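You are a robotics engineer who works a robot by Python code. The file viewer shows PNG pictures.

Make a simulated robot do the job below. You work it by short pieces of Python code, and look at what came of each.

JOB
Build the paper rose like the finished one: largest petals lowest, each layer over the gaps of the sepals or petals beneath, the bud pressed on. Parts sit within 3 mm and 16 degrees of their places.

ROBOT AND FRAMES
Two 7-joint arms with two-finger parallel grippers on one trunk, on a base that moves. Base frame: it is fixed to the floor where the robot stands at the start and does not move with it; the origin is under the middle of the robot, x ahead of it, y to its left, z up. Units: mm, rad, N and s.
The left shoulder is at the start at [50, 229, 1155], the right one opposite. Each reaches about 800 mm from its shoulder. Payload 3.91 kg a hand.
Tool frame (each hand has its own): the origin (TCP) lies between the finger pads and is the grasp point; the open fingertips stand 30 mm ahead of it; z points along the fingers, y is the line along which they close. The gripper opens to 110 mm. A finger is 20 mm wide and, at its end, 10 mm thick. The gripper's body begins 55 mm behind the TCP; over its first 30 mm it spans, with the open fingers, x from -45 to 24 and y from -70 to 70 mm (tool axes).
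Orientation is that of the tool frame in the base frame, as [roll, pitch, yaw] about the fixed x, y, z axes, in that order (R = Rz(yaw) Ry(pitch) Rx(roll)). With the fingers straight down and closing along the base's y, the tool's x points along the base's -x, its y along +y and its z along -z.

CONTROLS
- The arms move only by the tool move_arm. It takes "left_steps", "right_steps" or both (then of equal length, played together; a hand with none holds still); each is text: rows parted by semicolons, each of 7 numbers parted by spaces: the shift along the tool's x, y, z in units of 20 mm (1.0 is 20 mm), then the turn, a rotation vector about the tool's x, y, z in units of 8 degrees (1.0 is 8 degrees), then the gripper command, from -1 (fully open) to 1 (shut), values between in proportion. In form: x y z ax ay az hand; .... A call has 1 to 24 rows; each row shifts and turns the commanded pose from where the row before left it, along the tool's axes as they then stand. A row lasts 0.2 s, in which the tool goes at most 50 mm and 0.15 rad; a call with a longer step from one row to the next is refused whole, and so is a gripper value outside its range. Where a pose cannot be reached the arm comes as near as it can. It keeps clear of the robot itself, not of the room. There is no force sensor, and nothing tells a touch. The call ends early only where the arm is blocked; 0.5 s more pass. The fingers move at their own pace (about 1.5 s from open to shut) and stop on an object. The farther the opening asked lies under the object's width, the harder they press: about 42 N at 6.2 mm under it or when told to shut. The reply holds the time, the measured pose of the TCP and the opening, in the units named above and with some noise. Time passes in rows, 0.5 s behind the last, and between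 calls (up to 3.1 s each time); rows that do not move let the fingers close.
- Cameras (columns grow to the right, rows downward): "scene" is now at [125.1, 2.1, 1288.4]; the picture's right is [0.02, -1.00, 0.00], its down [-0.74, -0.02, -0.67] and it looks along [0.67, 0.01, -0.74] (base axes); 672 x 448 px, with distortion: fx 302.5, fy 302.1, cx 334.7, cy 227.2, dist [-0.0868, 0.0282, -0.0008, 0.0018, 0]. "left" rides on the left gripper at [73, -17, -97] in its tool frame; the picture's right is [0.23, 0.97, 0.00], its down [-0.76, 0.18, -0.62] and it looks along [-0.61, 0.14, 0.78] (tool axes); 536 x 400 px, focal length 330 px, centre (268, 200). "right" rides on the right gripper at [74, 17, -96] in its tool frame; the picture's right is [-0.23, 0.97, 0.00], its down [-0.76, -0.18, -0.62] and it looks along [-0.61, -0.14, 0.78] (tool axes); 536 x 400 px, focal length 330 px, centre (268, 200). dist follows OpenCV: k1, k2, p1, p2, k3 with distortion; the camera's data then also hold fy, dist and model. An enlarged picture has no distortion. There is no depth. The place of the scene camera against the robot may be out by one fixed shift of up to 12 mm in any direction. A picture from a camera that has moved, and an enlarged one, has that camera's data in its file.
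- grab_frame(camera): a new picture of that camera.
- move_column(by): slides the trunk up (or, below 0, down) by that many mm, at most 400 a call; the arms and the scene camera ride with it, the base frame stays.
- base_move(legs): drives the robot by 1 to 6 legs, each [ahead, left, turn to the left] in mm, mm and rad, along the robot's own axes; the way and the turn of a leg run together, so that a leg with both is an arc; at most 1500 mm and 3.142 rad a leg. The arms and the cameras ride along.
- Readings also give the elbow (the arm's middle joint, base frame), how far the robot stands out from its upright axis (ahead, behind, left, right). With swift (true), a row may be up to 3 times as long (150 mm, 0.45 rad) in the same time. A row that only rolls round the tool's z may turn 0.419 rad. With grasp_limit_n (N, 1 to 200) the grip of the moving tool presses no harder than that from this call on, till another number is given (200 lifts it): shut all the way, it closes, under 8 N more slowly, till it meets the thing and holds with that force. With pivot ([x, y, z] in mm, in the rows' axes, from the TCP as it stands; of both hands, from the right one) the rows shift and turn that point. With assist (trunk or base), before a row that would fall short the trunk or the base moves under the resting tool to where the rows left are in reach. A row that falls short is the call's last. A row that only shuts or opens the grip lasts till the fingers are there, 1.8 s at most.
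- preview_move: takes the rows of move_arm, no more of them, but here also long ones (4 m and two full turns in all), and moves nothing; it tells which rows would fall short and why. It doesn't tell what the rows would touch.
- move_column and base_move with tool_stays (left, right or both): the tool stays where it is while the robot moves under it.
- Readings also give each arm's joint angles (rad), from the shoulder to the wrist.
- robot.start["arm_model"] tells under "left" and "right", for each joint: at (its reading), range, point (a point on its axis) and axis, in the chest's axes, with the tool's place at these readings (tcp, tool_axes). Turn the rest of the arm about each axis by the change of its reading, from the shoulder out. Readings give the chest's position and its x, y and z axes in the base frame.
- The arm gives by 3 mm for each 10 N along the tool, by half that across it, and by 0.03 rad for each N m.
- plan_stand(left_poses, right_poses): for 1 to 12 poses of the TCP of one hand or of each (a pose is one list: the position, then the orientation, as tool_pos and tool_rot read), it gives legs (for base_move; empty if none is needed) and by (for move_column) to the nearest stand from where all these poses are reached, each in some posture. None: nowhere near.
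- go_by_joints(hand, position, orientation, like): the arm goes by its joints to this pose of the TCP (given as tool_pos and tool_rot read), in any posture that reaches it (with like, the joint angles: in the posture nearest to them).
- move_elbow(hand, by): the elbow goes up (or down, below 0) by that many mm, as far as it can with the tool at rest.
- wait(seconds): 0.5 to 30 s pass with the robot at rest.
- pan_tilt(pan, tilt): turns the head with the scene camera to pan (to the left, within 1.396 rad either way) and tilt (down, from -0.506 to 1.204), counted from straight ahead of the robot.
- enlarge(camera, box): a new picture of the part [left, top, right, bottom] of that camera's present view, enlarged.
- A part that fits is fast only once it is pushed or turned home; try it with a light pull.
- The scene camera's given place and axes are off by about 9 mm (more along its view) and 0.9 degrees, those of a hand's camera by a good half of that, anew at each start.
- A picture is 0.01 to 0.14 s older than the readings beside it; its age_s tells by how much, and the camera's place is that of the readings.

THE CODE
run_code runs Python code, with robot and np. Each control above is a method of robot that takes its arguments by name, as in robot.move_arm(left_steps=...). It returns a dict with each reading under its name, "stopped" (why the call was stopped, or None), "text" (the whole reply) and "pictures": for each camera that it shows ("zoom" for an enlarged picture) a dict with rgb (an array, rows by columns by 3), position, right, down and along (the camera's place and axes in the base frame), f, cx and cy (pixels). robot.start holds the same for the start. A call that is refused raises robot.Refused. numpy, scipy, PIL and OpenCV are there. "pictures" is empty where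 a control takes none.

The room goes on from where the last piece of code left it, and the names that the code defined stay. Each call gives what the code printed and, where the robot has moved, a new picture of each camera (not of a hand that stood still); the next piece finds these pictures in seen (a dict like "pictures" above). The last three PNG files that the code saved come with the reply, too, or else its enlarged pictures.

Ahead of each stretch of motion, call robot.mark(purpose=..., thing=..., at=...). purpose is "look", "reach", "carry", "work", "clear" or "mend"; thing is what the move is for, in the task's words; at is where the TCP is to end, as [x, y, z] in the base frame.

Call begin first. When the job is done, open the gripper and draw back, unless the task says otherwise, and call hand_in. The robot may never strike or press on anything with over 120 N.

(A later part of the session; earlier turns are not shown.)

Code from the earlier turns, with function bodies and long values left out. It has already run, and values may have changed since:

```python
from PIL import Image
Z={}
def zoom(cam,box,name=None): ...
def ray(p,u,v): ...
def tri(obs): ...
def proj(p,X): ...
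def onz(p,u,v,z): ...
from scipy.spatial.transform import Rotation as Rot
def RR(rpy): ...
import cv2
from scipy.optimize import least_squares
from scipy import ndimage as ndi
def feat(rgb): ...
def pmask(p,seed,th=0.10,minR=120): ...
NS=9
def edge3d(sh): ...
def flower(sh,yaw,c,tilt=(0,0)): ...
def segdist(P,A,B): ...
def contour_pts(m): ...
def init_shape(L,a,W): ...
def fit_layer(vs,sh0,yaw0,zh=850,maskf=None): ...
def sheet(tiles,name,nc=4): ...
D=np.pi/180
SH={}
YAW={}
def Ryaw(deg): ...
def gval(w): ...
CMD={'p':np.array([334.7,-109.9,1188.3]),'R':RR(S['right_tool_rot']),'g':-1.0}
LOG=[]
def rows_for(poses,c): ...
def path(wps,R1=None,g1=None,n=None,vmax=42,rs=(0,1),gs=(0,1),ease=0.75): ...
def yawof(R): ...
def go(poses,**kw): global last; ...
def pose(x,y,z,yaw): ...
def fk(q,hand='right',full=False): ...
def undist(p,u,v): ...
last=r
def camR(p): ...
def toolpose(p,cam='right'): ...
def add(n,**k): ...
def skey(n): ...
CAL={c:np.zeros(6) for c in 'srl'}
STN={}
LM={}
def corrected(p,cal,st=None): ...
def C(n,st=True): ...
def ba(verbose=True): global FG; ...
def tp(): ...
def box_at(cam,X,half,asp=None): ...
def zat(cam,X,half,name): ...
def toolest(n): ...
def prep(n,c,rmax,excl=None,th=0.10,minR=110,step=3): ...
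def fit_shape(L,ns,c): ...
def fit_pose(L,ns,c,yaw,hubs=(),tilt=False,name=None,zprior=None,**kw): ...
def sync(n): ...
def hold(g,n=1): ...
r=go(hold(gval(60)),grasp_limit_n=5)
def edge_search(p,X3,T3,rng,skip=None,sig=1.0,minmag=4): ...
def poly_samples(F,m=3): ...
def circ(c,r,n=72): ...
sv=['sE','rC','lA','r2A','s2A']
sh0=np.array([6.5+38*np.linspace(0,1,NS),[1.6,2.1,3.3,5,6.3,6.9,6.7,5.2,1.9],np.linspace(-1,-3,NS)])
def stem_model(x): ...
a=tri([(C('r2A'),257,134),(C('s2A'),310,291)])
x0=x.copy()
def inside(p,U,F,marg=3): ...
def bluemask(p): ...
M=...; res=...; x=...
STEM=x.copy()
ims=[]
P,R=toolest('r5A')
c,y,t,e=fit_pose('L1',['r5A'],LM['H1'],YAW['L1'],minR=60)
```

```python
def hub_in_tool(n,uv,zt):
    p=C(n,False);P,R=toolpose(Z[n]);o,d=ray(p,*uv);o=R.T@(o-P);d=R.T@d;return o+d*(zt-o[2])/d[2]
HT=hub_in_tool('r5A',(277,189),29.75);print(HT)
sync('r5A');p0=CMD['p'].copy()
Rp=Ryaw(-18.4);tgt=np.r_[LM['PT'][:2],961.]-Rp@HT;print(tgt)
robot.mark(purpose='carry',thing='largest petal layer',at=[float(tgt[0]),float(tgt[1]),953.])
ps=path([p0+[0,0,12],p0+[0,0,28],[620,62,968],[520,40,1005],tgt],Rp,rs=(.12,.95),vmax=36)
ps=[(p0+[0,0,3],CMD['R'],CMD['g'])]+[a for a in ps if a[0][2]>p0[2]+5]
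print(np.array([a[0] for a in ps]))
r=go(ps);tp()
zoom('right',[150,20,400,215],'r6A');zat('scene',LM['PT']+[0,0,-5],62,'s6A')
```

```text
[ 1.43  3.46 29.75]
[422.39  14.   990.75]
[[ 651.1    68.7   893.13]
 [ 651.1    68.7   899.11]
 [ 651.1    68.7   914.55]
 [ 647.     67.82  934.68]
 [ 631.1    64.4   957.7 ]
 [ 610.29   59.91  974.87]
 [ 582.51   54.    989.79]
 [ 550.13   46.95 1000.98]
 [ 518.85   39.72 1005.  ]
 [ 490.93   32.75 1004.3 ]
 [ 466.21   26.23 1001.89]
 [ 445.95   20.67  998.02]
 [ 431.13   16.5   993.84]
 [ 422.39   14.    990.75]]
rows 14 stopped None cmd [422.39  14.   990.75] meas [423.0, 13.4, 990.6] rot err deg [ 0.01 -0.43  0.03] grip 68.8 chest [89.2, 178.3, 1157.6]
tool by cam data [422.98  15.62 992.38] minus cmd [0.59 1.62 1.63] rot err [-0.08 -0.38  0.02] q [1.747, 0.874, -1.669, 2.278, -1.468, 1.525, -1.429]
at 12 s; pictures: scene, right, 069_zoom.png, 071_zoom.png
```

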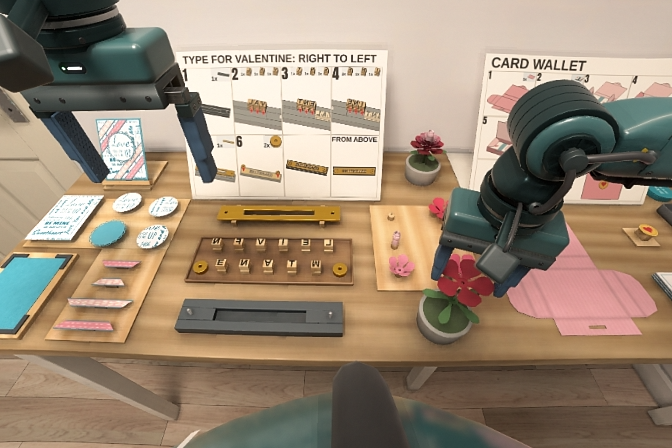

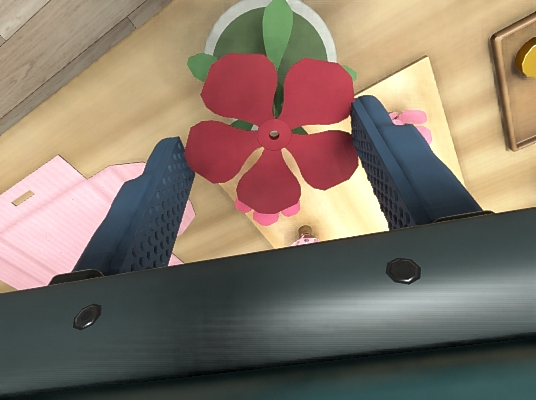

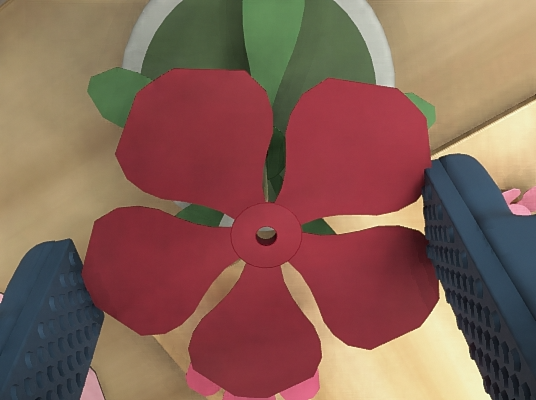

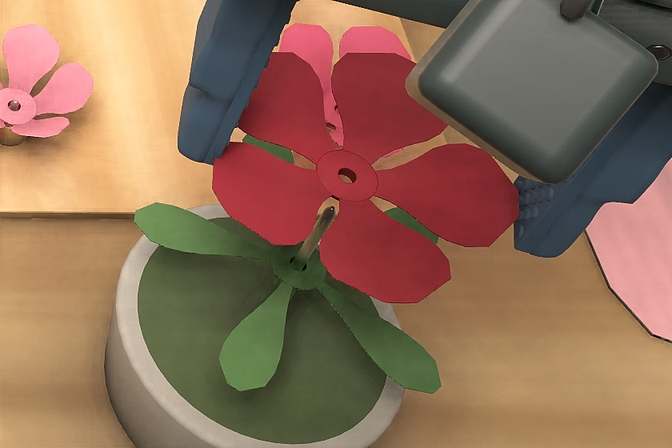

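```python
def redmask(p):
    g,f=feat(p['rgb']);return ndi.binary_dilation(ndi.binary_opening((g<.09)&(f[...,0]-f[...,1]>0.15*f[...,0])&(f[...,0]-f[...,1]>14),iterations=1),iterations=5)
def register(ns,extra=(),save=None,skipf=None):
    X,T=stem_model(STEM);k=skey(ns[0]);st=np.zeros(6);nsp=len(X)-96
    for rng in (10,7,4,3):
        M=[]
        for n in ns:
            p=corrected(Z[n],CAL[n[0]],st);sk=bluemask(p)|redmask(p)
            if skipf is not None: sk|=skipf(p)
            Q,N,ok=edge_search(p,X,T,rng,sk,minmag=3)
            ok[nsp:nsp+72]&=~inside(p,proj(p,X[nsp:nsp+72]),flower(SH['S'],YAW['S'],LM['SH']),5);M.append((n,Q,N,ok))
        def res(s):
            out=[((proj(corrected(Z[n],CAL[n[0]],s),X)-Q)*N).sum(1)[ok] for n,Q,N,ok in M]
            out+=[2*(proj(corrected(Z[n],CAL[n[0]],s),LM[l])-uv) for n,l,uv in extra]
            return np.concatenate(out)
        def res2(s):
            e=res(s);return np.r_[np.sign(e)*np.sqrt(np.log1p(e**2)),s/np.array([.7,.7,.7,.08,.08,.08])]
        st=least_squares(res2,st,max_nfev=20).x
    STN[k]=st;print(ns,'st',st,'n',sum(m[3].sum() for m in M),'med',np.median(np.abs(res(st))).round(2))
    ims=[]
    for n,Q,N,ok in M:
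        p=C(n);im=p['rgb'].copy()
        for u in proj(p,X)[ok]: cv2.circle(im,tuple((u*16).astype(int).tolist()),12,(0,255,255),-1,cv2.LINE_AA,4)
        cv2.circle(im,tuple((proj(p,LM['PT'])*16).astype(int).tolist()),24,(255,255,0),-1,cv2.LINE_AA,4)
        ims.append(np.pad(im,((0,448-im.shape[0]),(0,0),(0,0))))
    return ims
def hubfit(n,c,st=True,rh=7.41,rb=2.4):
    p=C(n,st);c=np.array(c,float)
    for rng in (8,5,3):
        X=np.vstack([circ(c,rh,48)[0],circ(c,rb,24)[0]]);T=np.vstack([circ(c,rh,48)[1],circ(c,rb,24)[1]])
        Q,N,ok=edge_search(p,X,T,rng,bluemask(p),minmag=2.5)
        o=least_squares(lambda d:((proj(p,X+[d[0],d[1],0])-Q)*N).sum(1)[ok],[0,0],loss='cauchy',f_scale=.7).x;c[:2]+=o
    return proj(p,c)
ims=register(['r6A'])+register(['s6A'],extra=[('s6A','H4',(14,105))]);Image.fromarray(np.hstack(ims)).save('reg.png')
P,R=toolest('r6A');c=P+R@HT
uv1=hubfit('r6A',c);uv2=hubfit('s6A',onz(C('s6A'),347,176,c[2]));print(uv1,uv2,proj(C('r6A'),c),proj(C('s6A'),c))
x,e=tri([(C('r6A'),*uv1),(C('s6A'),*uv2)]);print('tri',x,e,'by hand',c,'pin',LM['PT'])
print('scene ray at z',onz(C('s6A'),*uv2,c[2]),'hand ray',onz(C('r6A'),*uv1,c[2]),'pin px',proj(C('s6A'),LM['PT']))
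```

```text
['r6A'] st [ 0.33 -1.27 -1.26 -0.05 -0.03 -0.04] n 73 med 0.16
['s6A'] st [ 0.    0.18  0.08 -0.03  0.04  0.01] n 197 med 0.14
[265.85 236.95] [347.38 174.45] [265.93 236.04] [348.27 173.36]
tri [424.3  17.3 959.4] [0.1, 0.1] by hand [423.28  17.89 961.43] pin [422.12  17.73 947.13]
scene ray at z [422.96  18.2  961.43] hand ray [423.45  17.77 961.43] pin px [332.06 207.2 ]
at 12 s; pictures: reg.png
```

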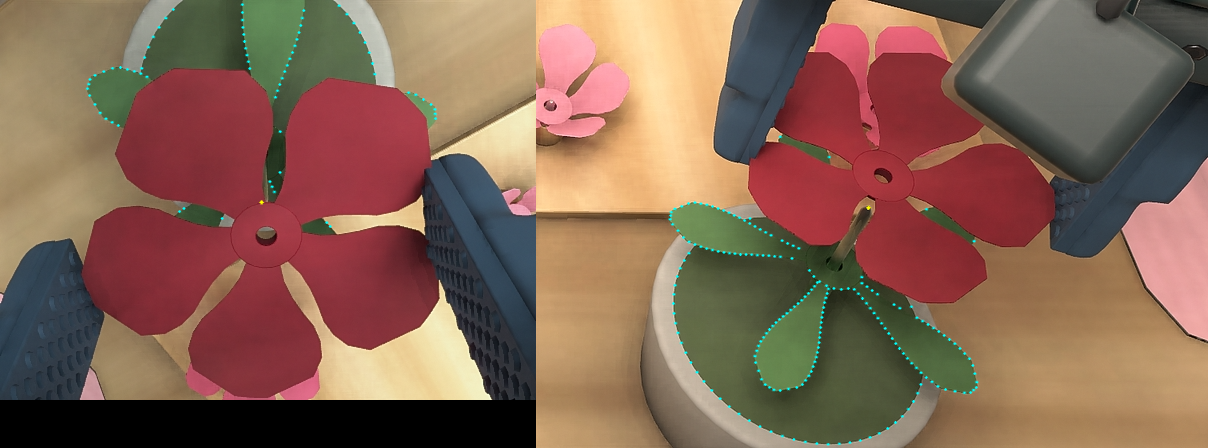

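```python
HT=hub_in_tool('r6A',uv1,29.9);print(HT)
sync('r6A')
tgt=np.r_[LM['PT'][:2],953.]-Rp@HT
r=go(path([tgt],Rp,n=3));tp()
zoom('right',[150,20,400,215],'r7A');zat('scene',LM['PT']+[0,0,-5],62,'s7A')
def check(rn,sn,zt,extra=()):
    ims=register([rn])+register([sn],extra=extra)
    P,R=toolest(rn);c=P+R@HT
    uv1=hubfit(rn,c);h=hub_in_tool(rn,uv1,zt);c=P+R@h
    uv2=hubfit(sn,c)
    for im,uv in zip(ims,(uv1,uv2)): cv2.drawMarker(im,tuple(uv.round().astype(int).tolist()),(0,255,0),cv2.MARKER_CROSS,7)
    Image.fromarray(np.hstack(ims)).save('reg.png')
    x,e=tri([(C(rn),*uv1),(C(sn),*uv2)])
    print('hub in tool',h,'tool',P,'minus cmd',P-CMD['p']);print('hub-pin: hand',c-LM['PT'],'scene',onz(C(sn),*uv2,c[2])-LM['PT'],'tri',x-LM['PT'],e)
    return h
check('r7A','s7A',29.9)
```

```text
[ 1.15  3.37 29.9 ]
rows 3 stopped None cmd [422.15  14.17 982.9 ] meas [422.2, 14.5, 982.8] rot err deg [-0.05  0.14 -0.03] grip 68.8 chest [89.2, 178.3, 1157.6]
tool by cam data [422.78  14.   984.01] minus cmd [ 0.63 -0.16  1.11] rot err [-0.09  0.22  0.02] q [1.728, 0.873, -1.681, 2.276, -1.484, 1.517, -1.431]
['r7A'] st [ 0.02  0.1  -1.23 -0.01 -0.02 -0.03] n 67 med 0.16
['s7A'] st [-0.01  0.22  0.11 -0.02  0.02 -0.  ] n 159 med 0.17
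hub in tool [ 1.15  3.39 29.9 ] tool [422.81  14.05 982.82] minus cmd [ 0.66 -0.12 -0.08]
hub-pin: hand [ 0.56 -0.16  5.79] scene [0.23 0.35 5.79] tri [ 1.48 -0.63  3.67] [0.0, 0.0]
at 13 s; pictures: scene, right, reg.png
```

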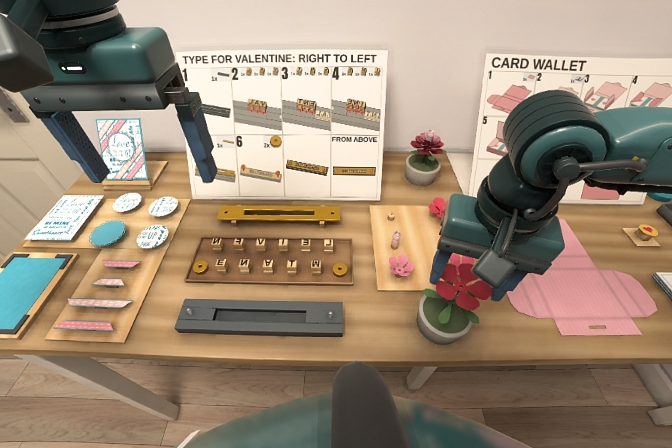

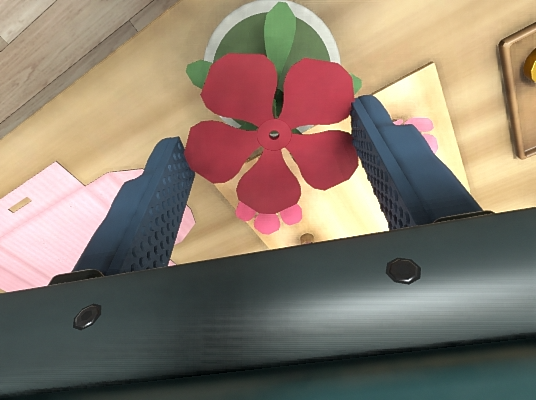

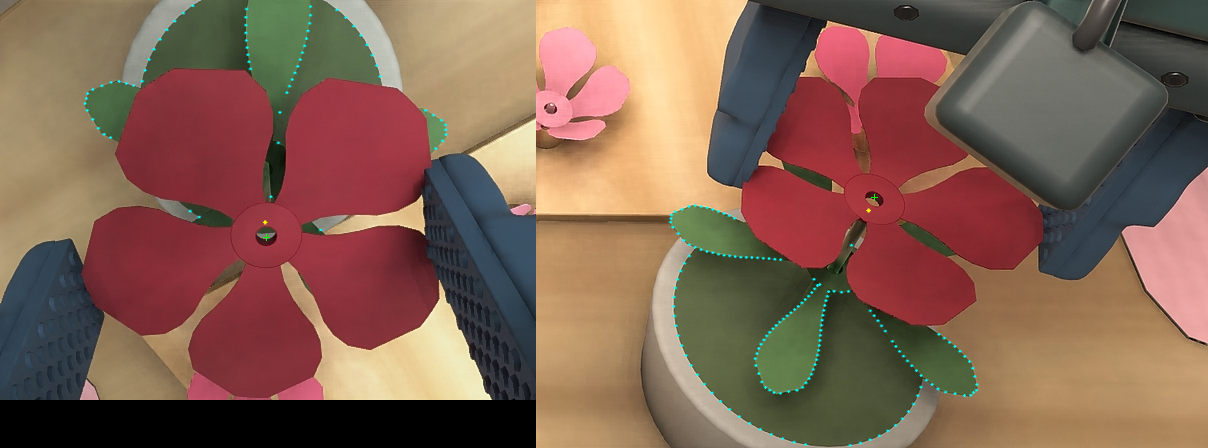

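```python
r=go(path([CMD['p']+[-.7,.2,-3],CMD['p']+[-.7,.2,-12]],n=3));tp()
zoom('right',[150,20,400,215],'r8A');zat('scene',LM['PT']+[0,0,-5],62,'s8A');zoom('right',[230,105,320,172],'r8H')
check('r8A','s8A',29.9)
Image.fromarray(Z['r8H']['rgb']).save('h.png')
```

```text
rows 3 stopped None cmd [421.45  14.37 970.9 ] meas [421.2, 14.7, 970.1] rot err deg [-0.05  0.14 -0.03] grip 68.8 chest [89.1, 178.4, 1157.6]
tool by cam data [420.89  15.06 970.93] minus cmd [-0.56  0.69  0.03] rot err [-0.03  0.17  0.07] q [1.702, 0.873, -1.696, 2.283, -1.522, 1.497, -1.424]
['r8A'] st [ 0.34 -0.77 -0.13 -0.04 -0.06 -0.09] n 70 med 0.17
['s8A'] st [-0.08  0.22  0.15 -0.01  0.02 -0.01] n 122 med 0.12
hub in tool [ 1.17  3.4  29.9 ] tool [421.26  14.11 970.89] minus cmd [-0.19 -0.25 -0.01]
hub-pin: hand [-0.96 -0.06 -6.15] scene [-1.19  0.38 -6.15] tri [-0.12 -0.43 -8.03] [0.0, 0.0]
at 14 s; pictures: scene, right, reg.png, h.png
```

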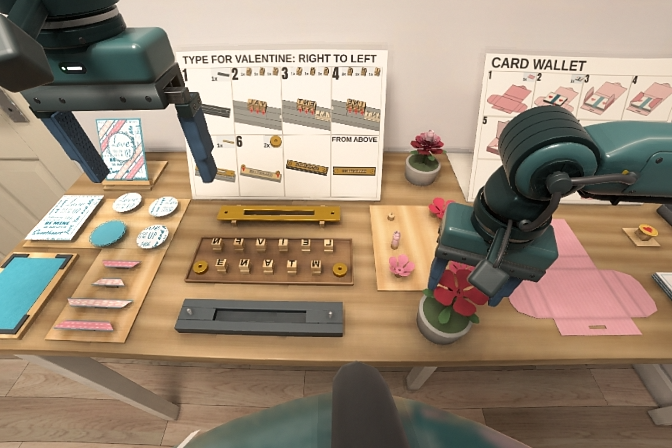

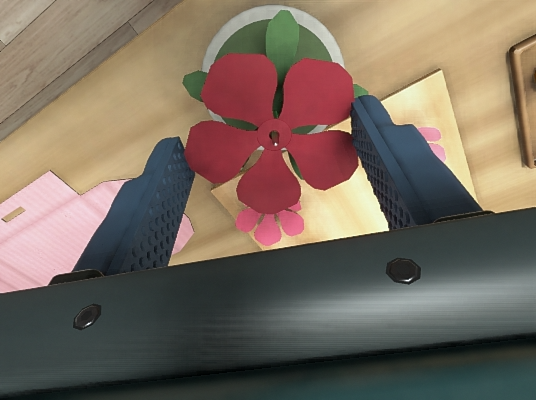

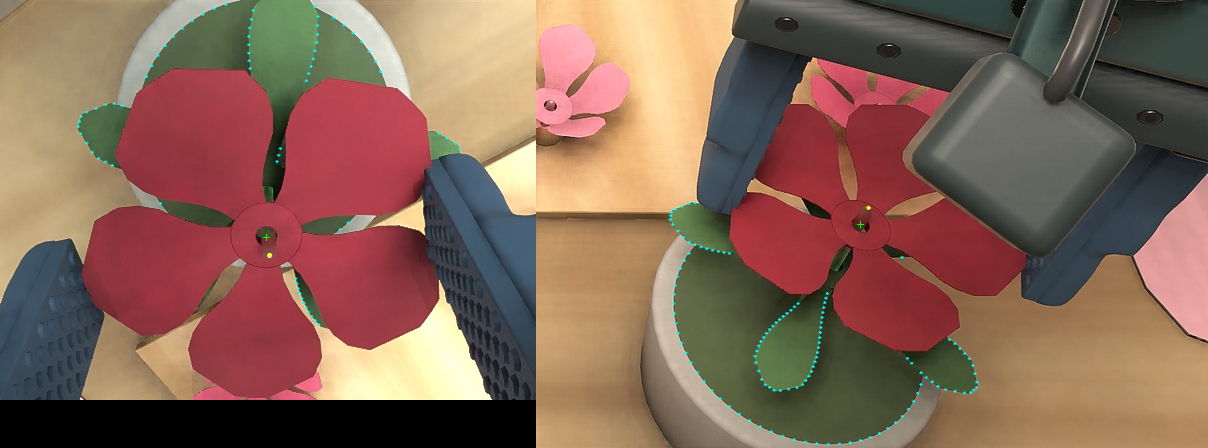

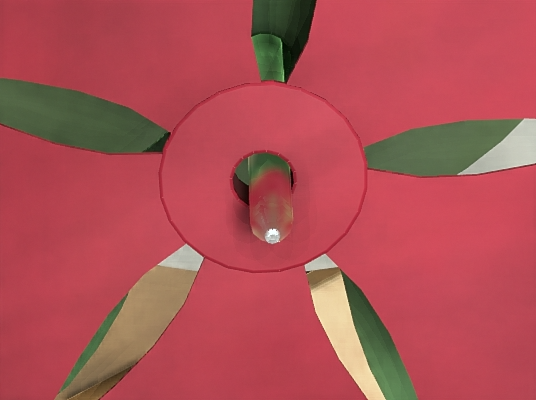

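```python
r=go(path([CMD['p']+[.5,.2,-17.8]],n=4));tp()
zoom('right',[150,20,400,215],'r9A');zat('scene',LM['PT']+[0,0,-15],62,'s9A')
check('r9A','s9A',29.9)
robot.mark(purpose='clear',thing='largest petal layer',at=[422,14,990])
r=go(hold(gval(84)))
zoom('right',[150,20,400,215],'r10A')
r=go(path([CMD['p']+[0,0,37]],n=3));tp()
zoom('right',[170,10,390,175],'r11A');zat('scene',LM['PT']+[0,0,-15],62,'s11A')
Image.fromarray(np.hstack([Z['r9A']['rgb'],Z['r10A']['rgb'],Z['r11A']['rgb']])).save('h.png');Image.fromarray(Z['s11A']['rgb']).save('s.png')
```

```text
rows 4 stopped None cmd [421.95  14.57 953.1 ] meas [421.3, 14.9, 952.5] rot err deg [-0.05  0.14 -0.03] grip 68.8 chest [89.1, 178.3, 1157.6]
tool by cam data [420.02  14.24 952.92] minus cmd [-1.93 -0.32 -0.18] rot err [-0.04  0.1   0.07] q [1.662, 0.871, -1.723, 2.281, -1.578, 1.471, -1.419]
['r9A'] st [ 1.06 -0.06 -0.16 -0.03 -0.07 -0.05] n 76 med 0.15
['s9A'] st [-0.03  0.16  0.1  -0.01  0.02 -0.03] n 108 med 0.12
hub in tool [ 1.09  3.38 29.9 ] tool [421.16  14.07 952.86] minus cmd [-0.79 -0.49 -0.24]
hub-pin: hand [ -0.94  -0.14 -24.17] scene [ -1.08   0.19 -24.17] tri [ -0.22  -0.53 -25.73] [0.0, 0.0]
rows 1 stopped None cmd [421.95  14.57 953.1 ] meas [421.2, 15.0, 952.4] rot err deg [-0.05  0.14 -0.03] grip 83.7 chest [89.2, 178.4, 1157.5]
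rows 3 stopped None cmd [421.95  14.57 990.1 ] meas [421.1, 15.2, 990.6] rot err deg [-0.05  0.14 -0.03] grip 83.7 chest [89.2, 178.4, 1157.6]
tool by cam data [420.69  15.76 991.19] minus cmd [-1.26  1.2   1.09] rot err [-0.1   0.16  0.17] q [1.73, 0.876, -1.653, 2.281, -1.466, 1.536, -1.428]
at 16 s; pictures: scene, right, reg.png, h.png, s.png
```

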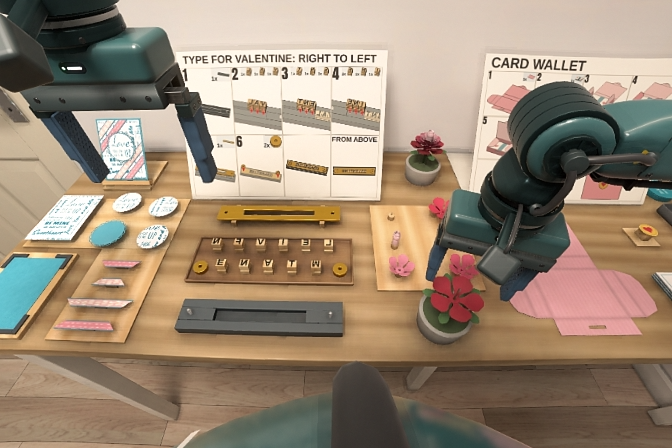

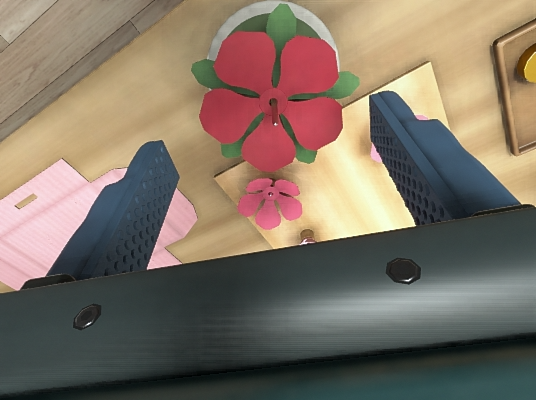

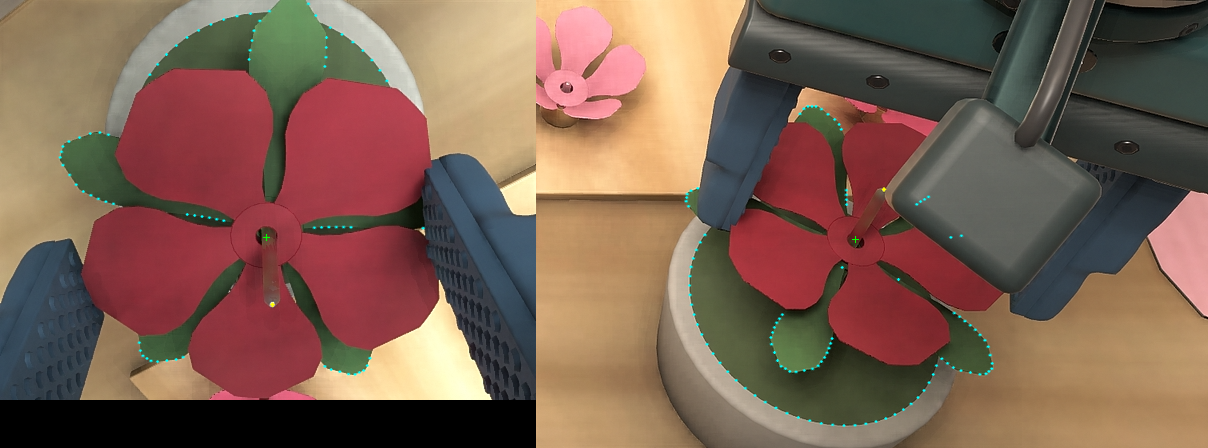

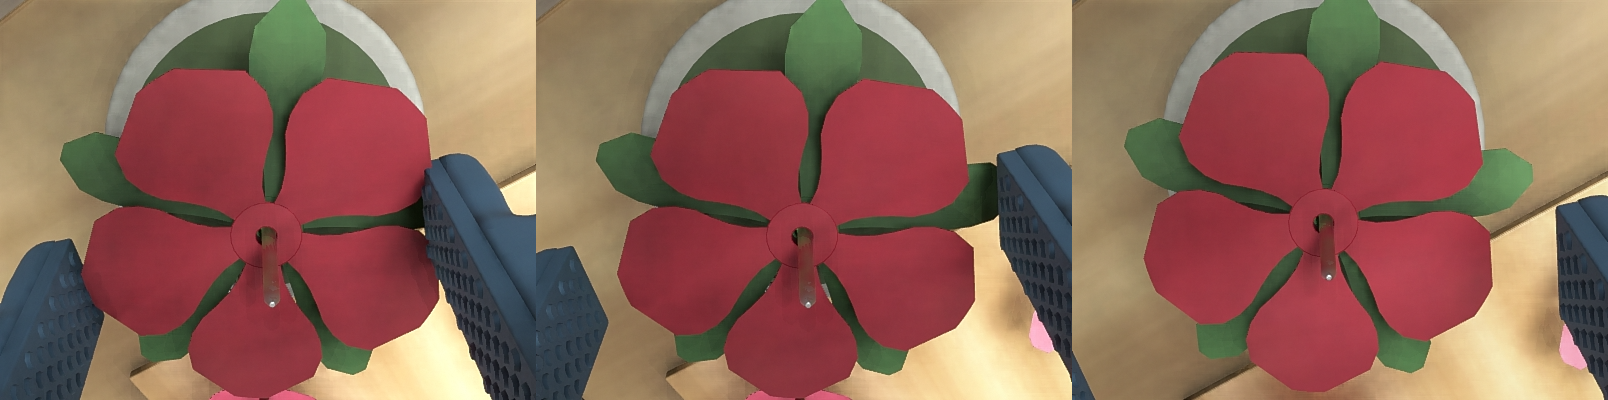

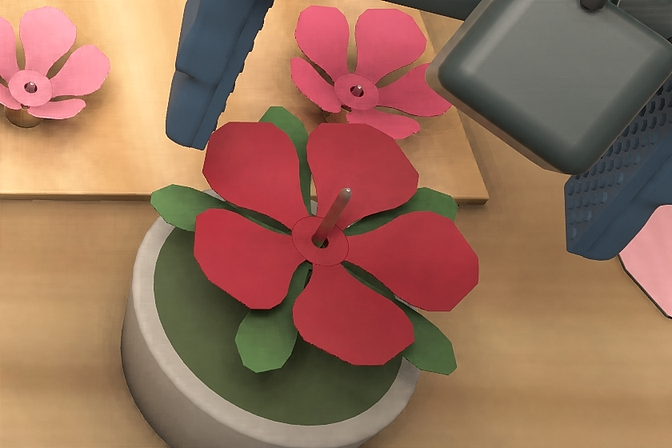

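```python
register(['r11A']);register(['s11A'],extra=[('s11A','H4',(30.5,87.5)),('s11A','H3',(358,91.5))])
print('pin px',proj(C('r11A'),LM['PT']),proj(C('s11A'),LM['PT']),proj(C('r9A'),LM['PT']))
uv1=hubfit('r11A',np.r_[LM['PT'][:2],922]);uv2=hubfit('s11A',np.r_[LM['PT'][:2],922]);print(uv1,uv2,tri([(C('r11A'),*uv1),(C('s11A'),*uv2)]),onz(C('r11A'),*uv1,922),onz(C('s11A'),*uv2,922))
c,y,t,e=fit_pose('L1',['r11A','s11A'],np.r_[LM['PT'][:2],922],36*D,minR=60);print(c,y/D,e)
sync('r11A')
R2=Ryaw(-0.9);g2=LM['H2']-R2@np.array([0,-2,35.]);print(g2)
robot.mark(purpose='reach',thing='second petal layer',at=g2.tolist())
r=go(path([[500,-2,996],[625,-29,965],g2+[0,0,28]],R2,gval(76)));tp()
zoom('right',[170,20,390,185],'r12A');zat('scene',LM['H2']+[0,0,15],50,'s12A')
print(proj(C('r12A'),LM['H2']),proj(C('s12A'),LM['H2']))
```

```text
['r11A'] st [ 0.17 -1.41 -0.98 -0.04 -0.05 -0.16] n 79 med 0.2
['s11A'] st [-0.17  0.06  0.13 -0.01  0.02  0.01] n 121 med 0.12
pin px [256.21 276.95] [347.84 189.05] [272.02 304.06]
[251.3  224.54] [319.99 239.59] (array([421.8,  17.3, 921.7]), [0.0, 0.0]) [421.7   17.39 922.  ] [421.56  17.43 922.  ]
[421.72  17.26 922.85] 36.033728857561364 0.13475209888155767
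[656.52 -34.72 895.4 ]
rows 10 stopped None cmd [656.52 -34.72 923.4 ] meas [657.6, -33.3, 922.2] rot err deg [0.32 0.28 0.06] grip 75.4 chest [89.2, 178.4, 1157.7]
tool by cam data [657.79 -31.59 922.31] minus cmd [ 1.28  3.14 -1.1 ] rot err [ 0.3   0.31 -0.02] q [1.557, 0.562, -1.698, 1.225, -1.529, 1.44, -2.47]
[208.43 218.32] [317.72 261.28]
at 19 s; pictures: scene, right, 101_zoom.png, 103_zoom.png
```

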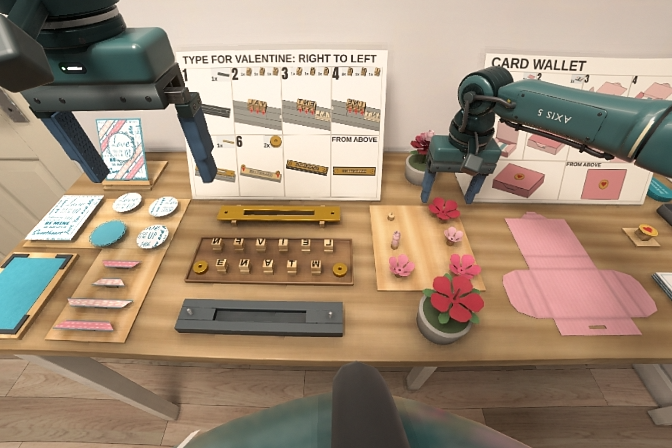

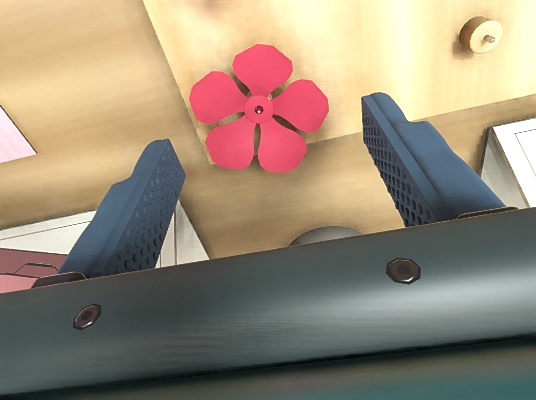

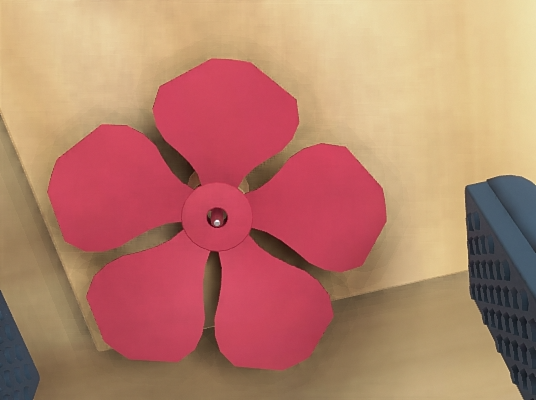

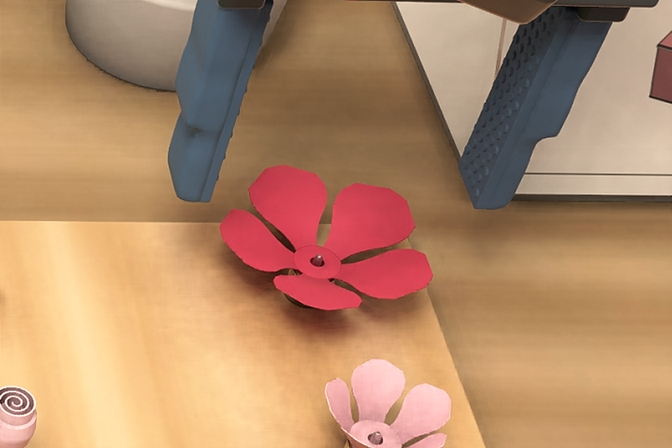

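```python
def locate(L,n,sn=None,minR=60):
    H=LM['H'+L[1]];P,R=toolpose(Z[n]);STN.pop(skey(n),None)
    c,y,t,e=fit_pose(L,[n],H,YAW[L],minR=minR)
    uv=hubfit(n,c);c2,y,t,e=fit_pose(L,[n],c,y,hubs=[(n,uv)],minR=minR,name='fit.png')
    zt=(R.T@(c2-P))[2];zr=(R.T@(H-P))[2];zr2=last['right_tool_pos'][2]-H[2]
    print('hub px',uv,'yaw',y/D,'tool yaw',yawof(R),'err',e,'depth outline',zt,'by camdata',zr,'by reading',zr2)
    z=.5*zt+.3*zr+.2*zr2;h=hub_in_tool(n,uv,z);print('hub in tool',h,'world',P+R@h,'map',H)
    return h,y/D,P,R
h,y,P,R=locate('L2','r12A')
```

```text
hub px [216.61 217.96] yaw 17.130257149133314 tool yaw -0.9193804771572189 err 0.07788265763152828 depth outline 62.397057296445084 by camdata 61.88256511889827 by reading 61.79761076552768
hub in tool [ 0.49 -3.83 62.12] world [656.91 -35.09 860.17] map [656.49 -36.72 860.4 ]
at 19 s; pictures: fit.png
```

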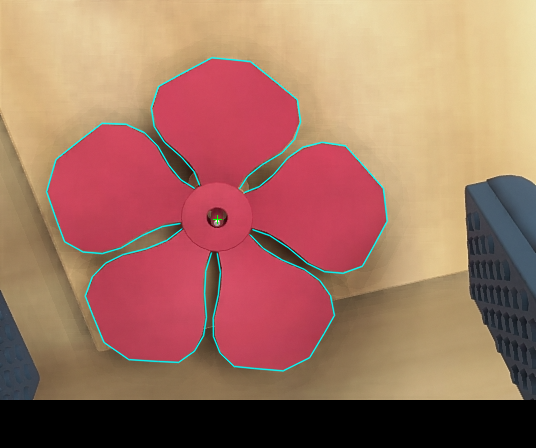

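```python
def descend_to(h,want,R,n=4,g=None):
    d=R@(np.array(h)-np.array(want));d0=d.copy();d0[2]*=.5
    return go(path([CMD['p']+d0,CMD['p']+d],n=n,g1=g))
r=descend_to(h,[0,-2,35],R,g=gval(72));tp()
zoom('right',[160,60,380,225],'r13A');zat('scene',LM['H2']+[0,0,10],45,'s13A')
h,y,P,R=locate('L2','r13A');Image.fromarray(Z['s13A']['rgb']).save('s.png')
```

```text
rows 4 stopped None cmd [655.85 -36.41 896.27] meas [656.7, -35.8, 895.3] rot err deg [0.21 0.28 0.06] grip 72.2 chest [89.2, 178.3, 1157.7]
tool by cam data [655.39 -35.54 894.95] minus cmd [-0.47  0.87 -1.32] rot err [ 0.44  0.24 -0.09] q [1.513, 0.56, -1.71, 1.213, -1.55, 1.395, -2.475]
hub px [254.91 181.66] yaw 17.05476756321399 tool yaw -0.9943357792314202 err 0.08963317536485052 depth outline 35.87352392311103 by camdata 34.533022215293535 by reading 34.89761076552759
hub in tool [-0.36 -1.03 35.28] world [655.58 -36.31 859.67] map [656.49 -36.72 860.4 ]
at 21 s; pictures: scene, right, fit.png, s.png
```

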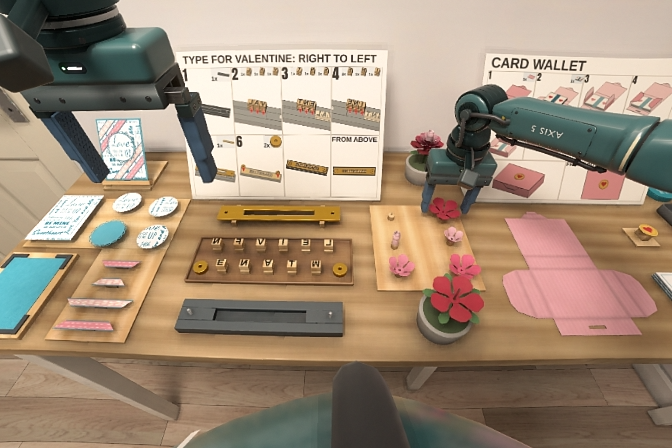

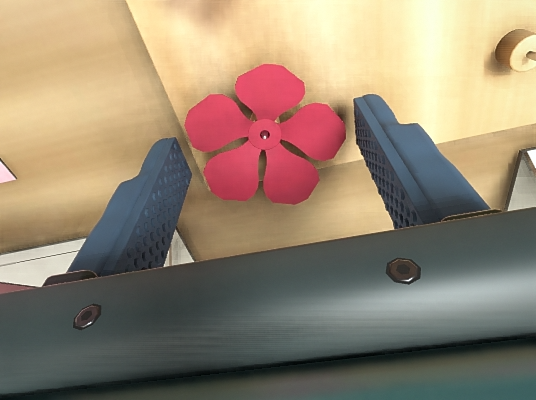

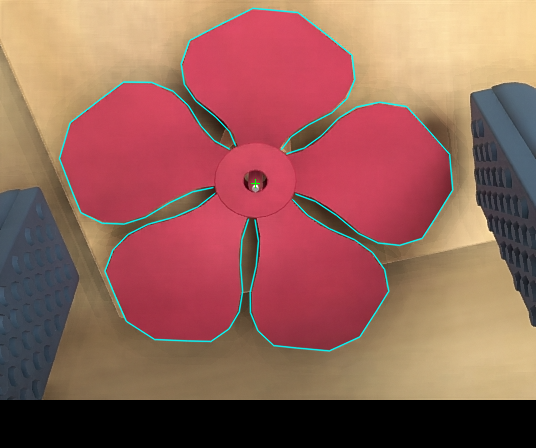

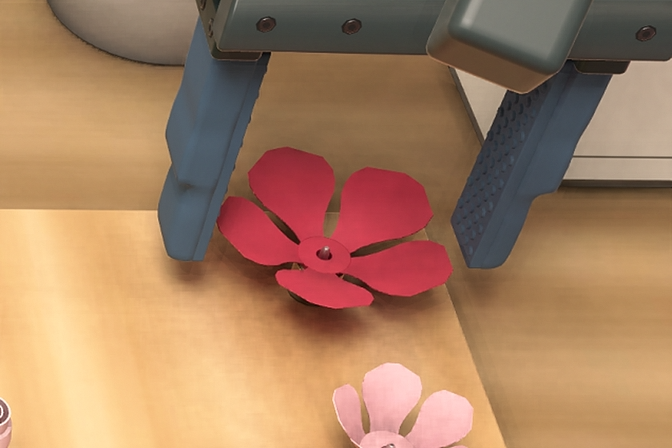

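```python
ZT=h[2]
r=go(hold(gval(50)),grasp_limit_n=5)
zoom('right',[160,60,380,225],'r14A');zat('scene',LM['H2']+[0,0,10],45,'s14A')
def inhand(L,n,ht,yawrel,minR=55):
    P,R=toolpose(Z[n]);STN.pop(skey(n),None);c=P+R@ht
    uv=hubfit(n,c);c,y,t,e=fit_pose(L,[n],c,(yawof(R)+yawrel)*D,hubs=[(n,uv)],tilt=True,minR=minR,name='fit.png')
    tt=R.T@np.r_[t,0]-R.T@Rot.from_matrix(R@Ryaw(yawof(R)).T).as_rotvec()
    h=hub_in_tool(n,uv,ht[2]);print('in hand: hub',h,'outline',R.T@(c-P),'rel yaw',y/D-yawof(R),'tilt in tool deg',tt/D,'err',e)
    return h,y/D-yawof(R)
HT,YR=inhand('L2','r14A',h,18)
Image.fromarray(Z['s14A']['rgb']).save('s.png')
```

```text
rows 1 stopped None cmd [655.85 -36.41 896.27] meas [656.1, -35.8, 895.2] rot err deg [0.09 0.23 0.06] grip 60.5 chest [89.2, 178.5, 1157.7]
in hand: hub [-0.34 -2.62 35.28] outline [-1.07 -2.9  36.14] rel yaw 18.021824049637765 tilt in tool deg [ 0.22 -0.45  0.  ] err 0.08317298589173015
at 23 s; pictures: scene, right, fit.png, s.png
```

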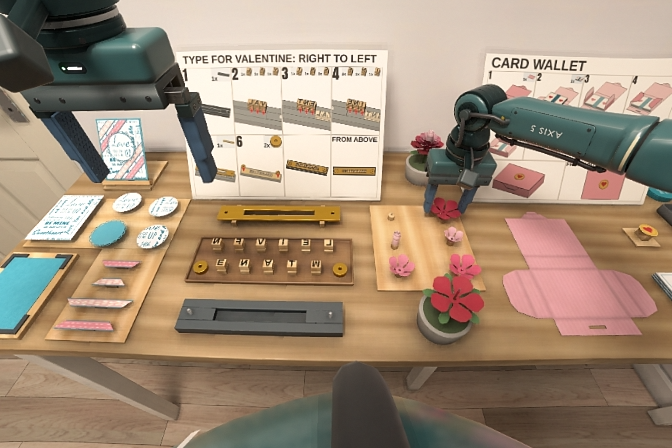

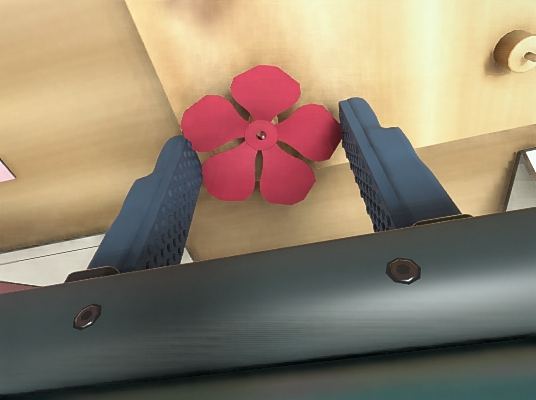

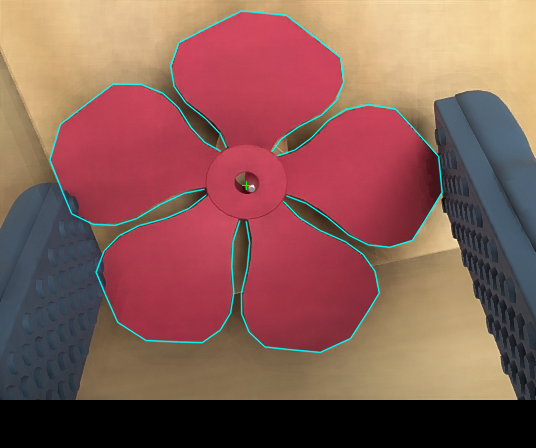

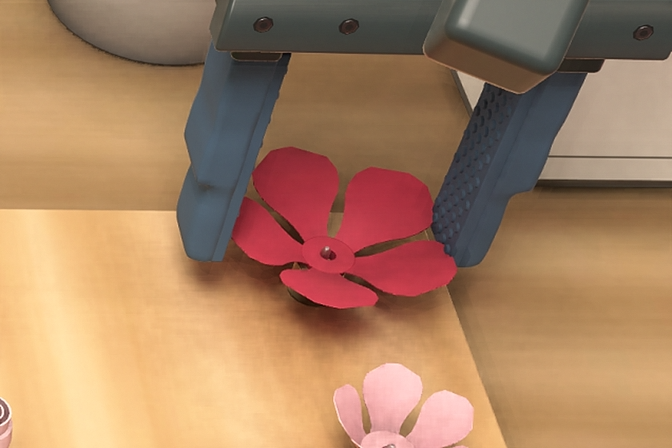

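```python
def carry(mid,Rp,HT,hz,thing,zend):
    p0=CMD['p'].copy();tgt=np.r_[LM['PT'][:2],hz]-Rp@HT
    robot.mark(purpose='carry',thing=thing,at=[float(tgt[0]),float(tgt[1]),float(zend)])
    ps=path([p0+[0,0,12],p0+[0,0,28]]+mid+[tgt+[12,-1,6],tgt],Rp,rs=(.15,.92),vmax=36)
    ps=[(p0+[0,0,3],CMD['R'],CMD['g'])]+[a for a in ps if a[0][2]>p0[2]+5]
    print(np.array([a[0] for a in ps]).round(0).tolist())
    return go(ps)
Rp=Ryaw(-18)
r=carry([[625,-28,972],[525,-4,1006]],Rp,HT,956.5,'second petal layer',961);tp()
zoom('right',[150,10,400,215],'r15A');zat('scene',LM['PT']+[0,0,-8],62,'s15A')
HT,YR=inhand('L2','r15A',HT,YR)
HT=check('r15A','s15A',ZT)
```

```text
[[656.0, -36.0, 899.0], [656.0, -36.0, 905.0], [656.0, -36.0, 921.0], [651.0, -35.0, 941.0], [635.0, -31.0, 964.0], [613.0, -25.0, 980.0], [584.0, -18.0, 993.0], [551.0, -10.0, 1003.0], [520.0, -3.0, 1006.0], [491.0, 6.0, 1005.0], [465.0, 13.0, 1002.0], [445.0, 18.0, 1000.0], [431.0, 20.0, 996.0], [423.0, 20.0, 992.0]]
rows 14 stopped None cmd [422.61  20.33 991.78] meas [423.8, 18.7, 989.5] rot err deg [-0.1  -0.03 -0.02] grip 60.5 chest [89.5, 178.3, 1151.9]
tool by cam data [423.32  19.25 990.96] minus cmd [ 0.71 -1.08 -0.81] rot err [-0.1   0.    0.02] q [1.773, 0.853, -1.677, 2.264, -1.438, 1.524, -1.431]
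in hand: hub [-0.26 -2.68 35.28] outline [12.58  0.96 11.33] rel yaw 35.00439238417921 tilt in tool deg [-32.44 -14.18   0.04] err 1.2116488166847166
['r15A'] st [ 0.8  -0.29 -0.35 -0.02 -0.06 -0.05] n 52 med 0.14
['s15A'] st [-0.04  0.15  0.11 -0.02  0.02 -0.01] n 101 med 0.13
hub in tool [-0.24 -2.69 35.28] tool [424.18  18.86 990.69] minus cmd [ 1.56 -1.46 -1.08]
hub-pin: hand [ 1.48 -1.58  8.29] scene [ 1.47 -1.39  8.29] tri [ 1.78 -1.63  7.77] [0.1, 0.1]
at 26 s; pictures: scene, right, fit.png, reg.png
```

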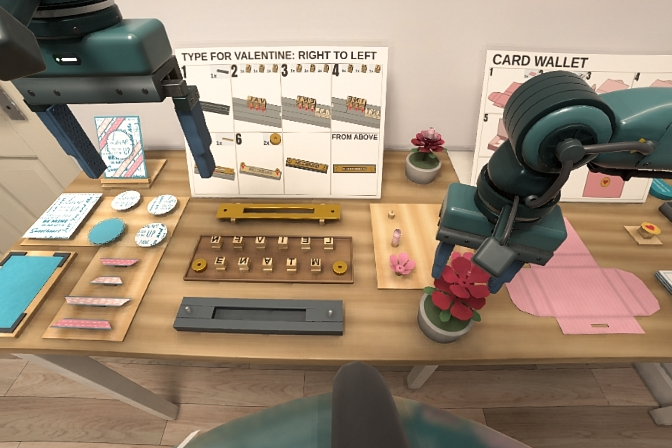

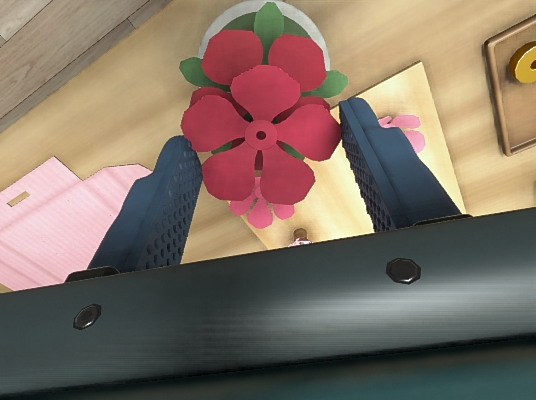

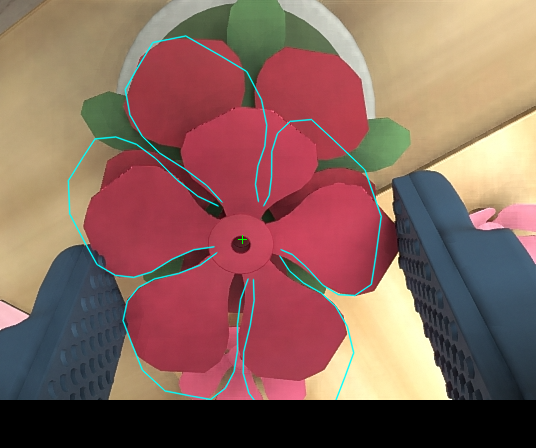

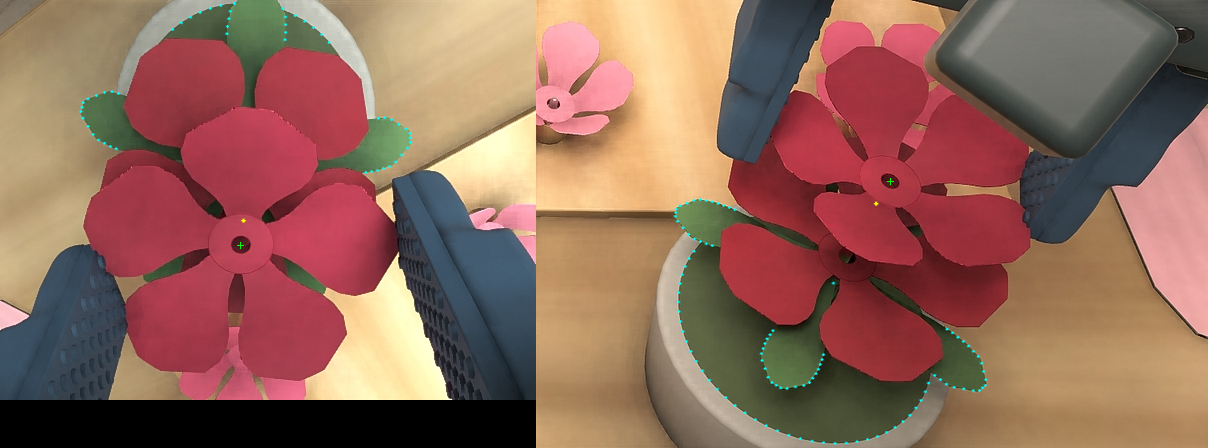

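```python
YR=18.
r=go(path([CMD['p']+[-1.4,1.5,-2.6]],n=2));tp()
zoom('right',[150,10,400,215],'r16A');zat('scene',LM['PT']+[0,0,-8],62,'s16A')
HT=check('r16A','s16A',ZT)
```

```text
rows 2 stopped None cmd [421.21  21.83 989.18] meas [423.1, 23.3, 988.9] rot err deg [-0.1  -0.03 -0.02] grip 60.5 chest [89.5, 178.3, 1151.9]
tool by cam data [422.33  21.46 988.71] minus cmd [ 1.12 -0.37 -0.47] rot err [-0.2   0.02  0.1 ] q [1.768, 0.841, -1.679, 2.267, -1.445, 1.52, -1.419]
['r16A'] st [ 0.59  0.76 -0.2   0.03 -0.06 -0.05] n 56 med 0.17
['s16A'] st [-0.07  0.19  0.12 -0.02  0.02 -0.01] n 101 med 0.13
hub in tool [-0.23 -2.75 35.28] tool [422.99  22.21 988.55] minus cmd [ 1.77  0.38 -0.63]
hub-pin: hand [0.25 1.69 6.15] scene [-0.14  1.9   6.15] tri [0.78 1.27 4.77] [0.1, 0.1]
at 27 s; pictures: scene, right, reg.png
```

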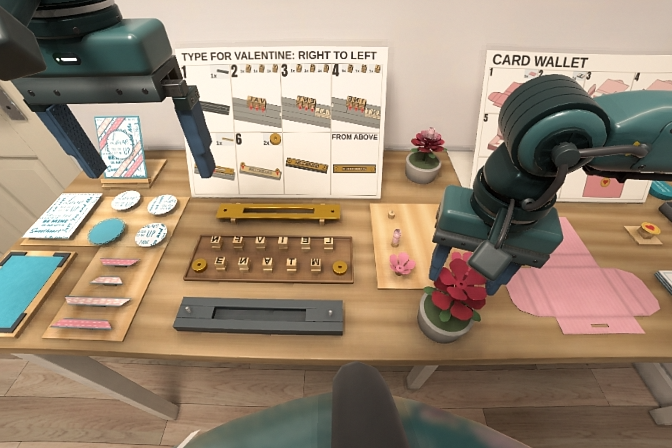

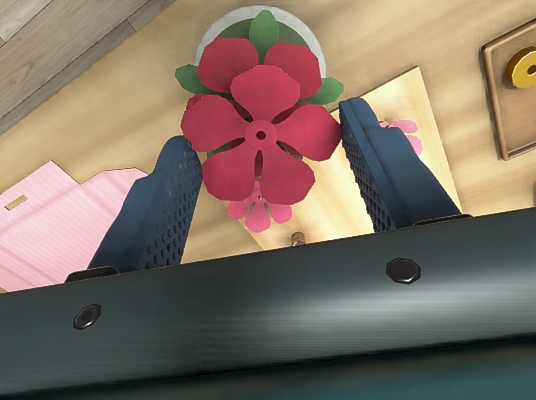

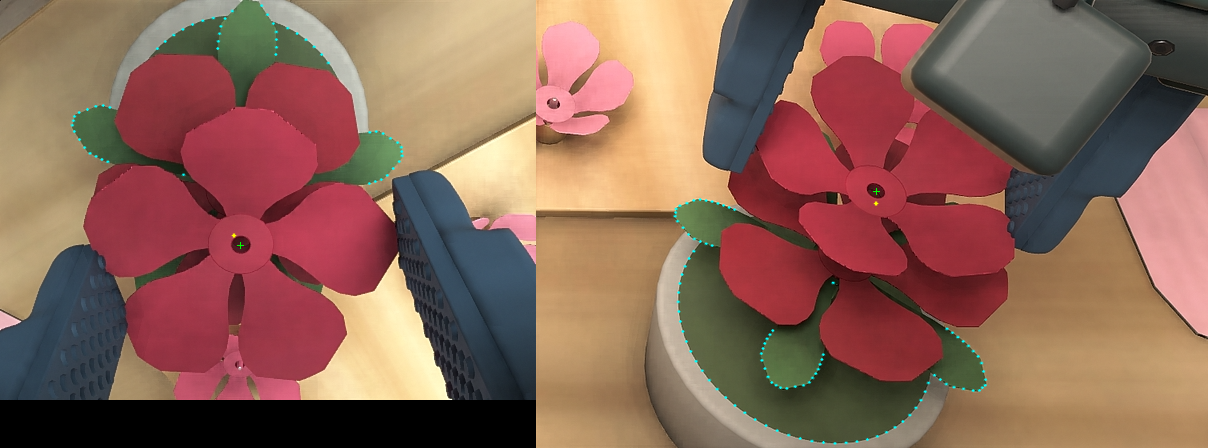

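```python
prev=None
for c,r in LOG:
    q=np.array(r['right_joint angles']);p,R_=fk(q);p=p+[89.2,178.4,r['chest position'][2]]
    print('cmd',c['p'],'fk-cmd',p-c['p'],'read-cmd',np.array(r['right_tool_pos'])-c['p'],'dq(mrad)',None if prev is None else ((q-prev)*1000).round().astype(int));prev=q
def jac(q):
    p,R_=fk(q);J=[]
    for i in range(7):
        d=np.zeros(7);d[i]=1e-4;p2,R2_=fk(q+d);J.append(np.r_[(p2-p),Rot.from_matrix(R2_@R_.T).as_rotvec()]/1e-4)
    return np.array(J).T
J=jac(q);print(J)
Ji=np.linalg.pinv(J)
for d in ([-1.4,1.5,-2.6],[0,-1,0],[0,0,-10]): print(d,Ji@np.r_[d,0,0,0]*1000)
```

```text
cmd [653.2  67.4 925. ] fk-cmd [-1.32  3.26 -1.12] read-cmd [-1.3  2.3 -1.2] dq(mrad) None
cmd [649.5  68.5 891. ] fk-cmd [ 1.55  2.29 -0.55] read-cmd [ 2.  -1.2  0.3] dq(mrad) [-58  -9 -14 -28 -19 -52 -18]
cmd [649.5  68.5 891. ] fk-cmd [ 1.81  0.7  -0.57] read-cmd [ 2.1 -1.3  0.6] dq(mrad) [ 0  2  0  0 -2  2  5]
cmd [422.39  14.   990.75] fk-cmd [1.12 2.13 1.23] read-cmd [ 0.61 -0.6  -0.15] dq(mrad) [ 243  535   40 1119   87  125 1205]
cmd [422.15  14.17 982.9 ] fk-cmd [0.45 1.43 0.63] read-cmd [ 0.05  0.33 -0.1 ] dq(mrad) [-19  -1 -12  -2 -16  -8  -2]
cmd [421.45  14.37 970.9 ] fk-cmd [0.11 2.04 1.22] read-cmd [-0.25  0.33 -0.8 ] dq(mrad) [-26   0 -15   7 -38 -20   7]
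cmd [421.95  14.57 953.1 ] fk-cmd [-0.31  1.43  0.7 ] read-cmd [-0.65  0.33 -0.6 ] dq(mrad) [-40  -2 -27  -2 -56 -26   5]
cmd [421.95  14.57 953.1 ] fk-cmd [-0.93  1.58  0.61] read-cmd [-0.75  0.43 -0.7 ] dq(mrad) [0 0 0 2 0 0 0]
cmd [421.95  14.57 990.1 ] fk-cmd [-0.84  1.39  1.14] read-cmd [-0.85  0.63  0.5 ] dq(mrad) [ 68   5  70  -2 112  65  -9]
cmd [656.52 -34.72 923.4 ] fk-cmd [ 1.78  3.68 -0.36] read-cmd [ 1.08  1.42 -1.2 ] dq(mrad) [ -173  -314   -45 -1056   -63   -96 -1042]
cmd [655.85 -36.41 896.27] fk-cmd [1.38 2.97 0.54] read-cmd [ 0.85  0.61 -0.97] dq(mrad) [-44  -2 -12 -12 -21 -45  -5]
cmd [655.85 -36.41 896.27] fk-cmd [ 0.78  3.25 -0.06] read-cmd [ 0.25  0.61 -1.07] dq(mrad) [ 0 -1 -2  2 -2  1  0]
cmd [422.61  20.33 991.78] fk-cmd [1.45 0.4  0.05] read-cmd [ 1.19 -1.63 -2.28] dq(mrad) [ 260  294   35 1049  114  128 1044]
cmd [421.21  21.83 989.18] fk-cmd [1.48 2.24 0.42] read-cmd [ 1.89  1.47 -0.28] dq(mrad) [ -5 -12  -2   3  -7  -4  12]
[[ 162.29   73.21  111.23 -304.4  -187.46  -29.39   -0.03]
 [   0.   -246.2   143.16   41.72   29.35 -187.71    0.04]
 [ 283.5    14.63  260.18  -38.62   -0.01    0.53   -0.  ]
 [  -0.      0.2     0.65   -0.12    0.15   -0.99   -0.  ]
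 [  -1.     -0.     -0.75    0.07    0.99    0.15   -0.  ]
 [  -0.     -0.98    0.13    0.99   -0.05   -0.     -1.  ]]
[-1.4, 1.5, -2.6] [-4.88 -4.52 -3.74  4.51 -7.28 -5.05  8.81]
[0, -1, 0] [ 0.15  3.73 -0.23  0.95 -0.17  0.45 -2.73]
[0, 0, -10] [-19.6   -0.31 -16.51   3.51 -30.06 -16.1    3.24]
at 27 s; pictures: none, as the robot has not moved
```

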